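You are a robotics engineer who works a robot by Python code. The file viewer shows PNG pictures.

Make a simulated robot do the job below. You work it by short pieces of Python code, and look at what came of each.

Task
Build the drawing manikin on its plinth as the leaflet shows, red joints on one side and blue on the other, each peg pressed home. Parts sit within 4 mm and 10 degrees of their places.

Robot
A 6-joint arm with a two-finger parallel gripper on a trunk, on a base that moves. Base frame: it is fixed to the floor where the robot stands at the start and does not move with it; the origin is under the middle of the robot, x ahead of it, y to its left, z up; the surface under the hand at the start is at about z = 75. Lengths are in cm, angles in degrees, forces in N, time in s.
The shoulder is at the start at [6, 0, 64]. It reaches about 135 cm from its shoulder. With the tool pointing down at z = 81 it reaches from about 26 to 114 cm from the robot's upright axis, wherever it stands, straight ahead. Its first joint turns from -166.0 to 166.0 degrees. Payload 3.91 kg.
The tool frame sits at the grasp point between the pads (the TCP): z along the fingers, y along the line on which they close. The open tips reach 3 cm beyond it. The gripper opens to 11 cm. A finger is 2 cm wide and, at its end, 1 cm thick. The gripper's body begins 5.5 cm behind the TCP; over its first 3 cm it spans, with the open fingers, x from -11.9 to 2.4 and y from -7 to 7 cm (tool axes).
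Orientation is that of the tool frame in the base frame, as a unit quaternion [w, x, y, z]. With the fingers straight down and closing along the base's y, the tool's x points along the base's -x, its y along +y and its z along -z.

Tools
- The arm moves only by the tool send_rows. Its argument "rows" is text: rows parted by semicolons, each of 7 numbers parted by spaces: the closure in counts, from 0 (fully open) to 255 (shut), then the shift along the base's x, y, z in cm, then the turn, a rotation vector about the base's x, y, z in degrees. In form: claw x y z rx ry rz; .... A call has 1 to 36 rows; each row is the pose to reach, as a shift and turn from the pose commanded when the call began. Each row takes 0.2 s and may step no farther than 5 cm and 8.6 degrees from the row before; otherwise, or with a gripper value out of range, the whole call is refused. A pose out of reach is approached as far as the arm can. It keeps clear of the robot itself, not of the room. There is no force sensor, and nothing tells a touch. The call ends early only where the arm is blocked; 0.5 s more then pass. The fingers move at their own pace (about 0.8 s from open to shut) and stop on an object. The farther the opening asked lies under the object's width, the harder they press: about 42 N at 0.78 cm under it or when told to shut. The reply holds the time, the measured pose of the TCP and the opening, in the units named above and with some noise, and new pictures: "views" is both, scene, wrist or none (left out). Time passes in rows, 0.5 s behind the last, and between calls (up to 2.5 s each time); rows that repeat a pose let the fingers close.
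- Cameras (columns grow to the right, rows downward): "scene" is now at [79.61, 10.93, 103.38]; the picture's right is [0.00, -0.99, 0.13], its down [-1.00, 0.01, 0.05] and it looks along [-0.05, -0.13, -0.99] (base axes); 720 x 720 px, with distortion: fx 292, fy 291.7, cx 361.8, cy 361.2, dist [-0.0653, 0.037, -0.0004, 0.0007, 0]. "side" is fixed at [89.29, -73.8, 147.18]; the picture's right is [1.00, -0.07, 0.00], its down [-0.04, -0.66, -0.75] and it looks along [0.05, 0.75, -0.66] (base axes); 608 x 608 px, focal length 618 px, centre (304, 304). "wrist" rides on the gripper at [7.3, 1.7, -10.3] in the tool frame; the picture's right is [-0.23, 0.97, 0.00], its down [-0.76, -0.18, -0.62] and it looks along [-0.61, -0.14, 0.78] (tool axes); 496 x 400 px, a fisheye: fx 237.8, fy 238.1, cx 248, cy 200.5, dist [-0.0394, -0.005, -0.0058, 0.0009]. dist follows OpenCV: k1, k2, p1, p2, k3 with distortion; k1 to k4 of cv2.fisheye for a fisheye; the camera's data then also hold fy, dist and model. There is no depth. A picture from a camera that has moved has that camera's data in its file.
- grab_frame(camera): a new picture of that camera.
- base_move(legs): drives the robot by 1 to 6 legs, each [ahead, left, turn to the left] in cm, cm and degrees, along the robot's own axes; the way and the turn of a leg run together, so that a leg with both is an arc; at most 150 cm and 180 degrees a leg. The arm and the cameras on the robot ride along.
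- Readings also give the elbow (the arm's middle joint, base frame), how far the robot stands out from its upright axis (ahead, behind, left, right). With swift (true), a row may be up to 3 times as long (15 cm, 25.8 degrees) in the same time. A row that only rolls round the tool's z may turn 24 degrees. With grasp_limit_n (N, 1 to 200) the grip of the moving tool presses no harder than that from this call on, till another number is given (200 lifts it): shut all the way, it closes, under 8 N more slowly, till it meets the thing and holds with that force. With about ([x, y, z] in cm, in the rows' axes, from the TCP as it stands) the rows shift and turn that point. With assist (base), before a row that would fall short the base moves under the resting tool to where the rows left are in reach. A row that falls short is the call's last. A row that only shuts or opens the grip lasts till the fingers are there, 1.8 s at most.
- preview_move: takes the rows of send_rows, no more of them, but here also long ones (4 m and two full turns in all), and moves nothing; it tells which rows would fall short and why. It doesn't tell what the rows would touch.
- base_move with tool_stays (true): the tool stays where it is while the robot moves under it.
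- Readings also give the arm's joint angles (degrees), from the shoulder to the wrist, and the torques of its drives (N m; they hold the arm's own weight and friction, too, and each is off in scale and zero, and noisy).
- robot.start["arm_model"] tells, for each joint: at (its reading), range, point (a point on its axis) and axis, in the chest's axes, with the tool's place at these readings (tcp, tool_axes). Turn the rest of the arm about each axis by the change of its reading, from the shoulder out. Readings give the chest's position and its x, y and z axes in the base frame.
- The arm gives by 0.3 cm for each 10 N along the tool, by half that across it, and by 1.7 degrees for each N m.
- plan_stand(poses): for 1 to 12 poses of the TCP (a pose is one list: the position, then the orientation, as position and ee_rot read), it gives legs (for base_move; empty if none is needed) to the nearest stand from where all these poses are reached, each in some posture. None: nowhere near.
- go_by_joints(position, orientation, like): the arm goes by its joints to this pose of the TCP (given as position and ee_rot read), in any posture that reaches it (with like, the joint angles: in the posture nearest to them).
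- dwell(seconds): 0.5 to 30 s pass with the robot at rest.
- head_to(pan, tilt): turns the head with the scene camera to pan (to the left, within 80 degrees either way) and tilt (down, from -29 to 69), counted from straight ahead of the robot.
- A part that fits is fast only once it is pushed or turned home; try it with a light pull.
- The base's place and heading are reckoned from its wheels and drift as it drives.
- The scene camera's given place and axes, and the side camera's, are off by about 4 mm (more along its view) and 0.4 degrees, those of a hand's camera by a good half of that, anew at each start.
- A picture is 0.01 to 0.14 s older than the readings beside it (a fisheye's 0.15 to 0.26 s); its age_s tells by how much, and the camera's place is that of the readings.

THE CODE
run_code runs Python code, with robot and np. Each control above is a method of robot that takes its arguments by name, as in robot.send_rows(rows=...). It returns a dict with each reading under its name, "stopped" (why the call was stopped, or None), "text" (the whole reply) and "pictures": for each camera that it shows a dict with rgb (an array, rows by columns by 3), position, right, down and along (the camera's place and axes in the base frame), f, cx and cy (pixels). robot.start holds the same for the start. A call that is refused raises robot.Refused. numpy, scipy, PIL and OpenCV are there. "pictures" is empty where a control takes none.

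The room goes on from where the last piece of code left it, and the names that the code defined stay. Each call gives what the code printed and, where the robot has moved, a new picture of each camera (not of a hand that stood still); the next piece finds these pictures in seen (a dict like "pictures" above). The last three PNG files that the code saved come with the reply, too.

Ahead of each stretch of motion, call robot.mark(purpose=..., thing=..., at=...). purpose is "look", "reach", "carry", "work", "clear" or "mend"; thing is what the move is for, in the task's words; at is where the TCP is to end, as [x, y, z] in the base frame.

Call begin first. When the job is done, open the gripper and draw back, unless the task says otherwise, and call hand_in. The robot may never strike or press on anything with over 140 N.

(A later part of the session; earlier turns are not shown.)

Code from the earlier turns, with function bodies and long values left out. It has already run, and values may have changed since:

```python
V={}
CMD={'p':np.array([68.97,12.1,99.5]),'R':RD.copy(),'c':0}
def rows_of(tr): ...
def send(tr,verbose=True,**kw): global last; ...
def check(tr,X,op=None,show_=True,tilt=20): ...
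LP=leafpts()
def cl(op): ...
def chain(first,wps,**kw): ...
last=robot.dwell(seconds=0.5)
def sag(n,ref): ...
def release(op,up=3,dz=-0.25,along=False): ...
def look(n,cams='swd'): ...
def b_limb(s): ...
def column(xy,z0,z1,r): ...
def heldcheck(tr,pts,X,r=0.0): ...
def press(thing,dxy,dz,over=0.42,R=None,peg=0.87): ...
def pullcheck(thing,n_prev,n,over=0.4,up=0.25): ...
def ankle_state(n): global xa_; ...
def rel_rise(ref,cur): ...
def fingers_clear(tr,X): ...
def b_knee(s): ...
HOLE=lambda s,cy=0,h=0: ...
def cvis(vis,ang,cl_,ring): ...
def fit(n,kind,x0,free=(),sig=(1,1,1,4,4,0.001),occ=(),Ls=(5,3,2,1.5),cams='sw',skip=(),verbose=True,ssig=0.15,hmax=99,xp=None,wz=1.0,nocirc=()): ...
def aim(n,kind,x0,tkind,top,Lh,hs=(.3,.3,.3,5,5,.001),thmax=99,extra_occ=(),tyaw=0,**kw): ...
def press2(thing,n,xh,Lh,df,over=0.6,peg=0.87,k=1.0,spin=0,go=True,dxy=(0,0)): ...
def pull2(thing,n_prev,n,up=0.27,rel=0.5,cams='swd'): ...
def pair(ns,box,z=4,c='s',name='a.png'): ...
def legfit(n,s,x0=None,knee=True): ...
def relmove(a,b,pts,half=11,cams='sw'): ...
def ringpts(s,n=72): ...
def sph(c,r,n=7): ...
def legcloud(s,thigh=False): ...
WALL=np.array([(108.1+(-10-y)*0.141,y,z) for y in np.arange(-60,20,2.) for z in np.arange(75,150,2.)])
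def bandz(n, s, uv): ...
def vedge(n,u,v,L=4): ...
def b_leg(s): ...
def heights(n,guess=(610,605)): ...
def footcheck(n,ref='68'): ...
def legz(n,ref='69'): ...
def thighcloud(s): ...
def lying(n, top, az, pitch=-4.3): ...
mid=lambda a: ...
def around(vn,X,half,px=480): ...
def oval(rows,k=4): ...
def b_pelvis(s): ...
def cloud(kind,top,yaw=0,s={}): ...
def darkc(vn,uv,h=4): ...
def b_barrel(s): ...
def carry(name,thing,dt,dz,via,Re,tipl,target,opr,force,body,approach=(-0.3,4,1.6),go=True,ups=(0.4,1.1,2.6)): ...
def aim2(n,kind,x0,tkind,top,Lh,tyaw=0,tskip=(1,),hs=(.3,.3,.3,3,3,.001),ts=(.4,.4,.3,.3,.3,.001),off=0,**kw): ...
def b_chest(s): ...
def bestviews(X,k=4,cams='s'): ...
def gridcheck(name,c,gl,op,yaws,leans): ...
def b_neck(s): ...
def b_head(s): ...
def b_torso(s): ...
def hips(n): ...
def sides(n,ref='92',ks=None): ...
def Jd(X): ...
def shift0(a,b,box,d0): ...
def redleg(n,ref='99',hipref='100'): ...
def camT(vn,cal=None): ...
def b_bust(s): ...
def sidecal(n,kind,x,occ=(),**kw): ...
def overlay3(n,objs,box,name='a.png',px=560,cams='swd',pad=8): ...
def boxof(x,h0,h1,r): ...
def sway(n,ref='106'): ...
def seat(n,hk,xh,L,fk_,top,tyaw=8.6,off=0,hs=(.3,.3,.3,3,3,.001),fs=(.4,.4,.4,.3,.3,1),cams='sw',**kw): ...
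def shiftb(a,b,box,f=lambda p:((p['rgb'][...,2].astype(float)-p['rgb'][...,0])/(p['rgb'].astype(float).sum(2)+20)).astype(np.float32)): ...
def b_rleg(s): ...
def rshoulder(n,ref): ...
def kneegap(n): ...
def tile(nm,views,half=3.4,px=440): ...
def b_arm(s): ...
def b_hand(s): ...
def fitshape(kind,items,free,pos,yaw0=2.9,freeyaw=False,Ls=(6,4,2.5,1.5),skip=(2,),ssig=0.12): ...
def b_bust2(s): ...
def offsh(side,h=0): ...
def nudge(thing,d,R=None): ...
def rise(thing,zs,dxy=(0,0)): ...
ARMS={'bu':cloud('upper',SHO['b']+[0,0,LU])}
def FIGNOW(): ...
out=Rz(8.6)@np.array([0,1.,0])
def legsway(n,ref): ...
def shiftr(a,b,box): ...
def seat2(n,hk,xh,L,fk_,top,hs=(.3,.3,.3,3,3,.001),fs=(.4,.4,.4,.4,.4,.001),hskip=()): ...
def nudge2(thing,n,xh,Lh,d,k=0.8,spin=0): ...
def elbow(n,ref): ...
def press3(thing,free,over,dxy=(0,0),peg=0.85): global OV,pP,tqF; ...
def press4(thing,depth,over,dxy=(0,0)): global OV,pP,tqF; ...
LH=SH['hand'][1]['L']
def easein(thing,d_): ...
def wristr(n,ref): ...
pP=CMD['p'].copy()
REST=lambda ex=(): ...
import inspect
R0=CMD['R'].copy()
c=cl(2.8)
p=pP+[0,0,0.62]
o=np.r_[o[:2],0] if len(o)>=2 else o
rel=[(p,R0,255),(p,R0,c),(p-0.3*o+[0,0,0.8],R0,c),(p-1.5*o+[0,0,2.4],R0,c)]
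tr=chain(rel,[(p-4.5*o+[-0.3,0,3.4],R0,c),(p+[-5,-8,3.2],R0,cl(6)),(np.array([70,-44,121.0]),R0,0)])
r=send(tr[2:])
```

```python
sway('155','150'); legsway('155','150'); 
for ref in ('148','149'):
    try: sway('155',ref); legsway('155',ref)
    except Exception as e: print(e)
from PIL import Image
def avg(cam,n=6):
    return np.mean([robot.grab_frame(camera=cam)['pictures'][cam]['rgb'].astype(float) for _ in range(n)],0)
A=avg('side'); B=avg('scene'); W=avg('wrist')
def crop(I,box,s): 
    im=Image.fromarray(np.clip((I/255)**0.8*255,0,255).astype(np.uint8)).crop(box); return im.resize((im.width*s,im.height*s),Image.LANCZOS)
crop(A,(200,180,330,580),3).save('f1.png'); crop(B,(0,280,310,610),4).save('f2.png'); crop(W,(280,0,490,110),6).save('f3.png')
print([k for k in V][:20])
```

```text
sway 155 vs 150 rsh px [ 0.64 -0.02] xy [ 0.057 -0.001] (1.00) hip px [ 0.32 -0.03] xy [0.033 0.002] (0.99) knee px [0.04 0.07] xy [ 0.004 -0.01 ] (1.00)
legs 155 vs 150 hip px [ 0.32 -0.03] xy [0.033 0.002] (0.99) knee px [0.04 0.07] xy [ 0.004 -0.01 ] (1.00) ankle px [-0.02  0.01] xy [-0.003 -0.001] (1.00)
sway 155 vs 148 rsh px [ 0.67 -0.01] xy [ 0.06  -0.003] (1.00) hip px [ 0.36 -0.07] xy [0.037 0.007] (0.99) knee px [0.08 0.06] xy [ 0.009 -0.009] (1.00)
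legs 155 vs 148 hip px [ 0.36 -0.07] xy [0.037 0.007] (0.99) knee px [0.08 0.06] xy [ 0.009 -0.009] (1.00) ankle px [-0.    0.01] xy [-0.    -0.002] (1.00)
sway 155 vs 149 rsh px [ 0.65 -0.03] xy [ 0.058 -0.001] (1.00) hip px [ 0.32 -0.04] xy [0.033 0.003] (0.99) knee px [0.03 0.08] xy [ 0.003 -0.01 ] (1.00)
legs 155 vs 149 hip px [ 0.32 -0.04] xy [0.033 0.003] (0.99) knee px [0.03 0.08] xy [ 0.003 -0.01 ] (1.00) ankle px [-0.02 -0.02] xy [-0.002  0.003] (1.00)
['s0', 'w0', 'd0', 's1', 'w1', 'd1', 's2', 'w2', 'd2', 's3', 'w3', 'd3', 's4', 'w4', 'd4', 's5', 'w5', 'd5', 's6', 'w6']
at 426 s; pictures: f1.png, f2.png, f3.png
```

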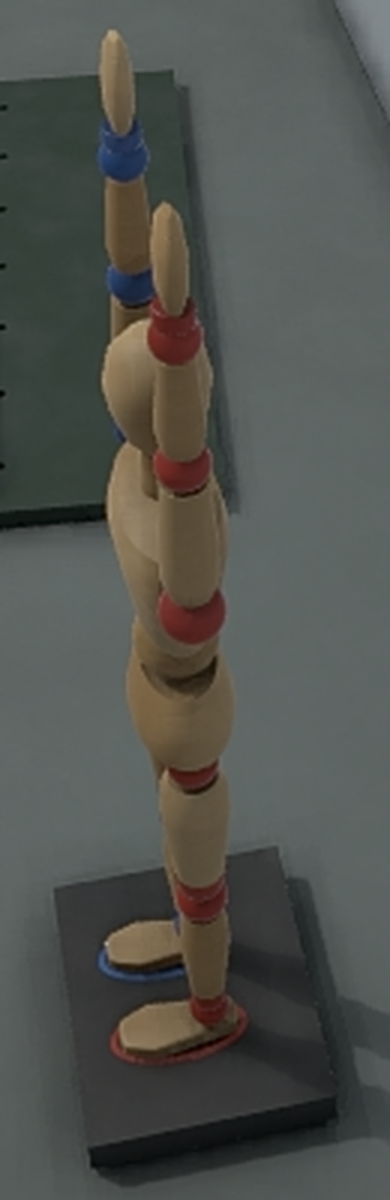

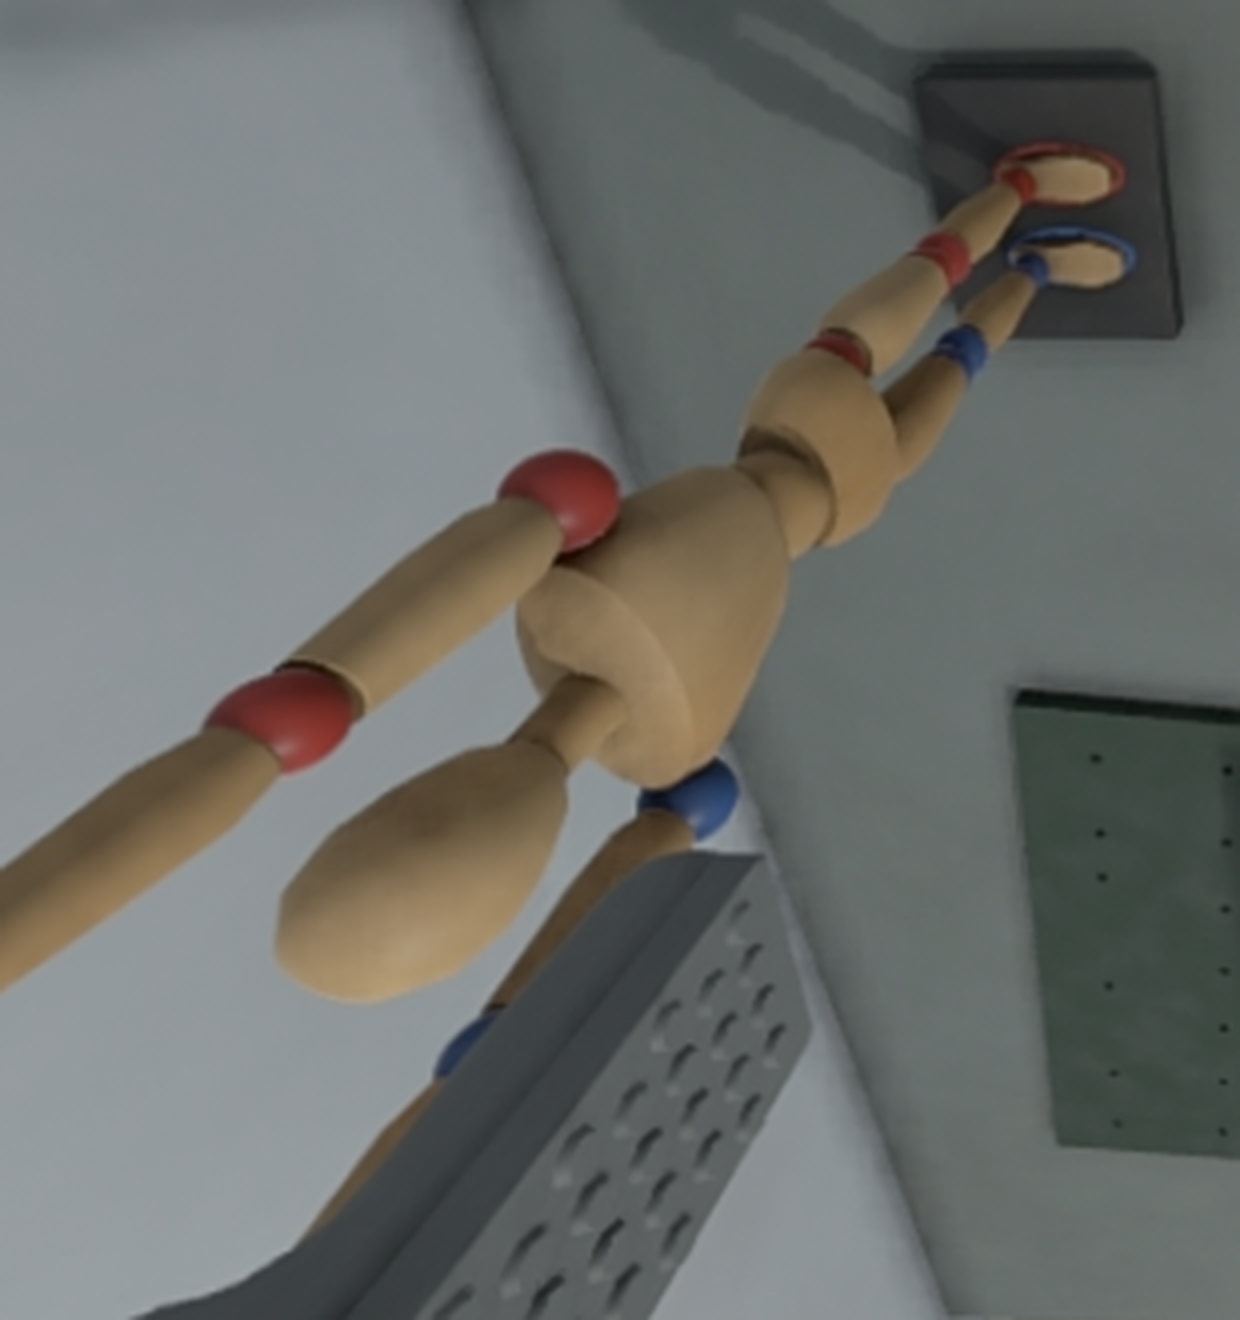

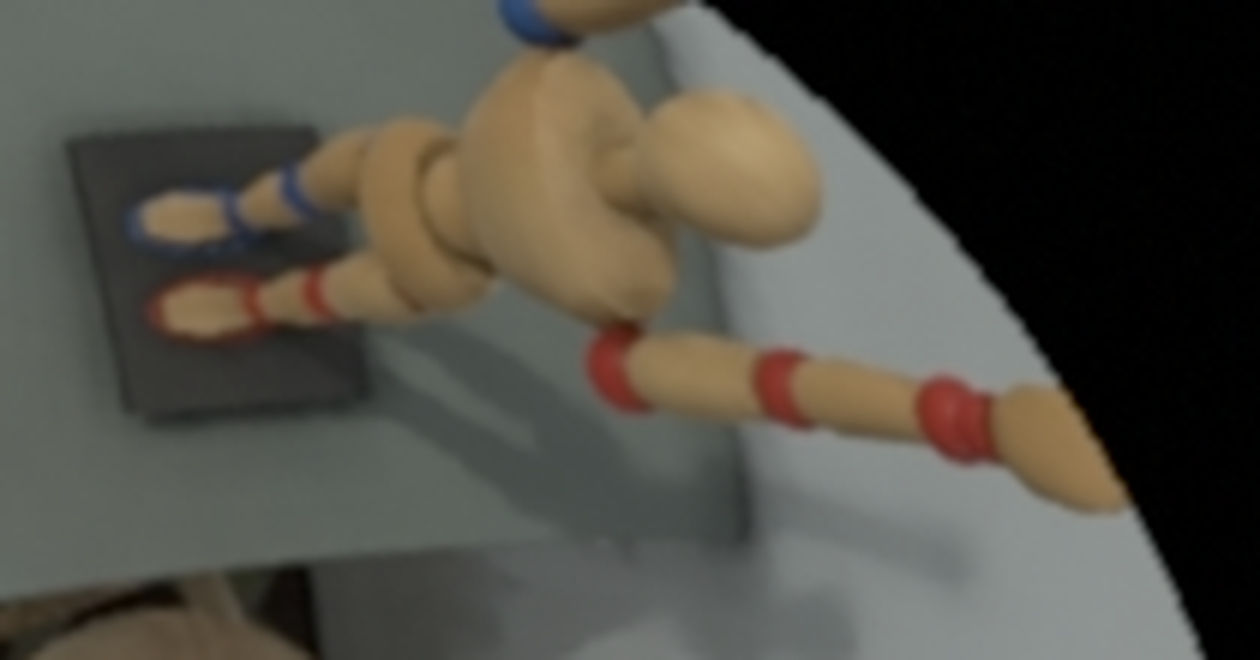

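```python
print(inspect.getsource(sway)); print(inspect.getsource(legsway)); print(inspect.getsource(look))
ks=[k[1:] for k in V if k[0]=='d']
print(ks[-70:])
for k in ks[-62:]:
    try: legsway(k,'148')
    except Exception as e: print(k,'fail')
```

```text
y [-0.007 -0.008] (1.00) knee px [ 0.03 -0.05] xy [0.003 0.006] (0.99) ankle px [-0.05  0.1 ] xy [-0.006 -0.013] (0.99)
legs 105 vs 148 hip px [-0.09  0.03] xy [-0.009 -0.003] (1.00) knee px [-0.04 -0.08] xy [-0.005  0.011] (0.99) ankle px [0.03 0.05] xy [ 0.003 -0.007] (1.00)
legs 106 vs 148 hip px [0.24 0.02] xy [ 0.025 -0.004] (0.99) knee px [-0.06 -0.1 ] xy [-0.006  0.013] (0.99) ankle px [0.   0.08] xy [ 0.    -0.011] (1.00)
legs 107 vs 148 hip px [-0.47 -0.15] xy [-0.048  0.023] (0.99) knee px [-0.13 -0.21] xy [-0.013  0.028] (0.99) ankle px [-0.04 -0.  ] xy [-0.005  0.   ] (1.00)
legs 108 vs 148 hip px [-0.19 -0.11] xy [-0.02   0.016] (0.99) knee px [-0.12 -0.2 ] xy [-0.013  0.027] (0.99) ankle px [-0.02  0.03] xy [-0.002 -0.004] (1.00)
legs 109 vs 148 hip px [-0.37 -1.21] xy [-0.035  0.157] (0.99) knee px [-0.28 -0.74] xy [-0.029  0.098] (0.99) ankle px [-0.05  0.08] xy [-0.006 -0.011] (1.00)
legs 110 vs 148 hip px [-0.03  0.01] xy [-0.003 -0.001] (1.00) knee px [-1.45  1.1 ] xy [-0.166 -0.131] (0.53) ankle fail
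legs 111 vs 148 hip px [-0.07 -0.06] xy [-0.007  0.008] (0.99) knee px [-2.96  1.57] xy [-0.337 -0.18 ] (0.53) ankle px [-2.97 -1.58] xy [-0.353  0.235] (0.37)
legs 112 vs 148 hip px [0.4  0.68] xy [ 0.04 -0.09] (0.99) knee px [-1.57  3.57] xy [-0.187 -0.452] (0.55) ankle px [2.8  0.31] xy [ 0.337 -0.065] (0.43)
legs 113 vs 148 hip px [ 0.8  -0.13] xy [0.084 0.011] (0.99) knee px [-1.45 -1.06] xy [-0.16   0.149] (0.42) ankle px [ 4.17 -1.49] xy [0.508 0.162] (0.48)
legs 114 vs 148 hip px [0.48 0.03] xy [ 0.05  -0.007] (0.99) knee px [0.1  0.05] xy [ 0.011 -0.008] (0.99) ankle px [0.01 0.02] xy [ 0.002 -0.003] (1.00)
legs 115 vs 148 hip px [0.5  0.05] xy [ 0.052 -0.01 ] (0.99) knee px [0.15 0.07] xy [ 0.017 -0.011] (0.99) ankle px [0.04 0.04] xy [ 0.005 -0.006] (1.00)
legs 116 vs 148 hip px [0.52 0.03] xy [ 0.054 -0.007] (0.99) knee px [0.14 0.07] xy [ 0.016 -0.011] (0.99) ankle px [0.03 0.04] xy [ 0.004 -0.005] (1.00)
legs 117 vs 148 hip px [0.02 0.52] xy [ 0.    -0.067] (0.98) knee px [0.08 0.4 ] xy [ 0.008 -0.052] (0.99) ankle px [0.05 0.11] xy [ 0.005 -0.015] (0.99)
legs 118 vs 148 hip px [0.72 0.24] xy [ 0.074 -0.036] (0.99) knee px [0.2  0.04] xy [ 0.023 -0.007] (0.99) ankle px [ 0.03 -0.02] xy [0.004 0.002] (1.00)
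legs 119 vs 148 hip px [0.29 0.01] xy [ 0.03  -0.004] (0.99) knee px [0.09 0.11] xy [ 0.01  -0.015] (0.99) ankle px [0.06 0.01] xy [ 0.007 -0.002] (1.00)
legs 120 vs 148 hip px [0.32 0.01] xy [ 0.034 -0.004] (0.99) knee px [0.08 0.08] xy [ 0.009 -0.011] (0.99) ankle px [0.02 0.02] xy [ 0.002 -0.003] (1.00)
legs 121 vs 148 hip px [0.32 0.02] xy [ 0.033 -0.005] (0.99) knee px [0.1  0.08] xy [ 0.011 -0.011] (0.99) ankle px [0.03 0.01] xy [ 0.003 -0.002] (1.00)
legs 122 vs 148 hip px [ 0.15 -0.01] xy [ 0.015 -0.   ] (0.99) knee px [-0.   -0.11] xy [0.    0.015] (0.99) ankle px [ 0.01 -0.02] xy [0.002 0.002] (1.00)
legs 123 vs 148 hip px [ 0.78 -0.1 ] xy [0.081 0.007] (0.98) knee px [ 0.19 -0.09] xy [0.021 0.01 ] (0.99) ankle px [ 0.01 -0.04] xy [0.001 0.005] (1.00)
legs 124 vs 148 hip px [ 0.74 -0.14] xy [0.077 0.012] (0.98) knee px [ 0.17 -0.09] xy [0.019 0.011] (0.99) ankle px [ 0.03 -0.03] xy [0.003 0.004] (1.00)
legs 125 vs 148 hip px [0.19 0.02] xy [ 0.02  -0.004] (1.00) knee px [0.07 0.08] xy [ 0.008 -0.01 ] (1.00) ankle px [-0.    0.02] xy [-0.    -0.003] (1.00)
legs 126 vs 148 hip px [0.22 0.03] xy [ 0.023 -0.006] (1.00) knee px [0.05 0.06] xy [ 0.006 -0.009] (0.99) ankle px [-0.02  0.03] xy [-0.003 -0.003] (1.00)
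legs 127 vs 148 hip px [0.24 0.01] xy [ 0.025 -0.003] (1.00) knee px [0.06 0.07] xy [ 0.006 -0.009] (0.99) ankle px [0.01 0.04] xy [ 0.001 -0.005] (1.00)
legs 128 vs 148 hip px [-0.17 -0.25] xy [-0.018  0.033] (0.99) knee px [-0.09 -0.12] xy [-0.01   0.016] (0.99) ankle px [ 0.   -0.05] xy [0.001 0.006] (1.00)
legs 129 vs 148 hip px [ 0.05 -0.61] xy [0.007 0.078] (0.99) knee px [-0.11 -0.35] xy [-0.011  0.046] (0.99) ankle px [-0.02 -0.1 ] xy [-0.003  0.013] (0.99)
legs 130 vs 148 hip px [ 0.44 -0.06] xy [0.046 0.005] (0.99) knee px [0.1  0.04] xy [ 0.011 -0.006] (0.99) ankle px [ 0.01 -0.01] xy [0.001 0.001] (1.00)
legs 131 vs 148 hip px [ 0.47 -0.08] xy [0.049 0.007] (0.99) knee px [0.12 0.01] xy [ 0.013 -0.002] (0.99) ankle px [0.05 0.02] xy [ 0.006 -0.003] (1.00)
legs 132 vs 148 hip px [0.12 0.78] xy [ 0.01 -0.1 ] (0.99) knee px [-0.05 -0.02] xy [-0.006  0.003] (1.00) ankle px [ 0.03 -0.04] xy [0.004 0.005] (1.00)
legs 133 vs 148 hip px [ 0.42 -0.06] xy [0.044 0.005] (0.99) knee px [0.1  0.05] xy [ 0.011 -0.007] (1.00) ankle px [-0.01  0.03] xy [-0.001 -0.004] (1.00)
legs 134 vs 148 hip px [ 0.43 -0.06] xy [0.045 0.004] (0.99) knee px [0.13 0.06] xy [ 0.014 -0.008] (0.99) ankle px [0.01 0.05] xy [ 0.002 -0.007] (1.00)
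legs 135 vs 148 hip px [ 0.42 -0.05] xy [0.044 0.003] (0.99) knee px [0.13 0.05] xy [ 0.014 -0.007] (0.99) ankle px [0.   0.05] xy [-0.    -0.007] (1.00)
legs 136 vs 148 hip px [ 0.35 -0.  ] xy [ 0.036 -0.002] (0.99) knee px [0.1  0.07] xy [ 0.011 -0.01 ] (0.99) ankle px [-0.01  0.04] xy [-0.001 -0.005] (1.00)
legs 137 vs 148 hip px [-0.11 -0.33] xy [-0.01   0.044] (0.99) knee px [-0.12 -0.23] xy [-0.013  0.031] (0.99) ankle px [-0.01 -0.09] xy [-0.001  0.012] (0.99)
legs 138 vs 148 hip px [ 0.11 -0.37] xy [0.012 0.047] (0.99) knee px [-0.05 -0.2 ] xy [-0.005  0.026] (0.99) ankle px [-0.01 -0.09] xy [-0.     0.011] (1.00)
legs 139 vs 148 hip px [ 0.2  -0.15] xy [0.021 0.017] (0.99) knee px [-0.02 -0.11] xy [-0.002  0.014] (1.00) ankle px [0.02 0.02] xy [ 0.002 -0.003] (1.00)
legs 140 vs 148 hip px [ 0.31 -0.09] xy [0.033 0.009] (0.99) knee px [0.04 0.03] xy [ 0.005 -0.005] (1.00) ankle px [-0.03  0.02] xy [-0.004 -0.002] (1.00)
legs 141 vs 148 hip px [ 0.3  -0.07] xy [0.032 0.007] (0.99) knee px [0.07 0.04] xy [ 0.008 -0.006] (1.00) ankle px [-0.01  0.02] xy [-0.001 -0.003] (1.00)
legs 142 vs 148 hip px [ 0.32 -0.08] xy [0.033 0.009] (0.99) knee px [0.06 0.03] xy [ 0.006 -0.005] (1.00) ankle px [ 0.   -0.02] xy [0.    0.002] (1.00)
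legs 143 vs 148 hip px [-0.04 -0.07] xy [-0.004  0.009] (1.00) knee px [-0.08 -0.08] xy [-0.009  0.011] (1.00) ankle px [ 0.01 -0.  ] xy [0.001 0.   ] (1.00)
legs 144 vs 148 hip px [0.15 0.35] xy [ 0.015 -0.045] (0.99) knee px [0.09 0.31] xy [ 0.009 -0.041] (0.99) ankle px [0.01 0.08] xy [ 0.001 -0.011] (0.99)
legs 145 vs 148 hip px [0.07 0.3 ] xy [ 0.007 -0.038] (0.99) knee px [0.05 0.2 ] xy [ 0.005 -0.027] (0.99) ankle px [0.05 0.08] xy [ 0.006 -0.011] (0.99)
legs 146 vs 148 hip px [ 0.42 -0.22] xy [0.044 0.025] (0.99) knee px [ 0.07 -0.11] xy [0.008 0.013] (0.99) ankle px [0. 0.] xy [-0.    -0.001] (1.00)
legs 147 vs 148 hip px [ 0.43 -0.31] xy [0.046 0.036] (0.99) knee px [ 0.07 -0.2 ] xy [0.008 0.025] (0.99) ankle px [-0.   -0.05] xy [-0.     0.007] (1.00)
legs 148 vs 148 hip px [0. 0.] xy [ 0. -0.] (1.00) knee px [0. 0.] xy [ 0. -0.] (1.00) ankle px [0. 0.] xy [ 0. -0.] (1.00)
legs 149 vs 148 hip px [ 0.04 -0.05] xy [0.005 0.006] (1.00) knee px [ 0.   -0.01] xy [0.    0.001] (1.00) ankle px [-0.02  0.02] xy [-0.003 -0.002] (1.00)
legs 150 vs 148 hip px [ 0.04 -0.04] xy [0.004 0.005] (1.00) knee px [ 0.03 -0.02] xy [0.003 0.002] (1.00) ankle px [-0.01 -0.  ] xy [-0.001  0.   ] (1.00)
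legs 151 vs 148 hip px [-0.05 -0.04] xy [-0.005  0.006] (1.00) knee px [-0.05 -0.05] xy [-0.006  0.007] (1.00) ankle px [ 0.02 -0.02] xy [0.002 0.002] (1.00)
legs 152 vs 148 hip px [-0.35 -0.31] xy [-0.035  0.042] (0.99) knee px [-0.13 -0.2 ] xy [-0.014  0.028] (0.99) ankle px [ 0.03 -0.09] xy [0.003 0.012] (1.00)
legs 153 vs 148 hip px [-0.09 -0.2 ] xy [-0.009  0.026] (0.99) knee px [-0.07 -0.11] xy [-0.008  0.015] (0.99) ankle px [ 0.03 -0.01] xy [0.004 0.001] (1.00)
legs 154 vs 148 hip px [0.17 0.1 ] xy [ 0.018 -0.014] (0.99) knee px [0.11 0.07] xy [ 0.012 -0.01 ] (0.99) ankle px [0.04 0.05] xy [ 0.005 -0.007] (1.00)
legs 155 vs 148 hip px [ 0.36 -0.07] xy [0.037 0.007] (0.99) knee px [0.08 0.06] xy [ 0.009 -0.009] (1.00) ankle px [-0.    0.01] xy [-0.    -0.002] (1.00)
at 426 s; pictures: none, as the robot has not moved
```

Request:
hand_in()

```text
Handed in.
```

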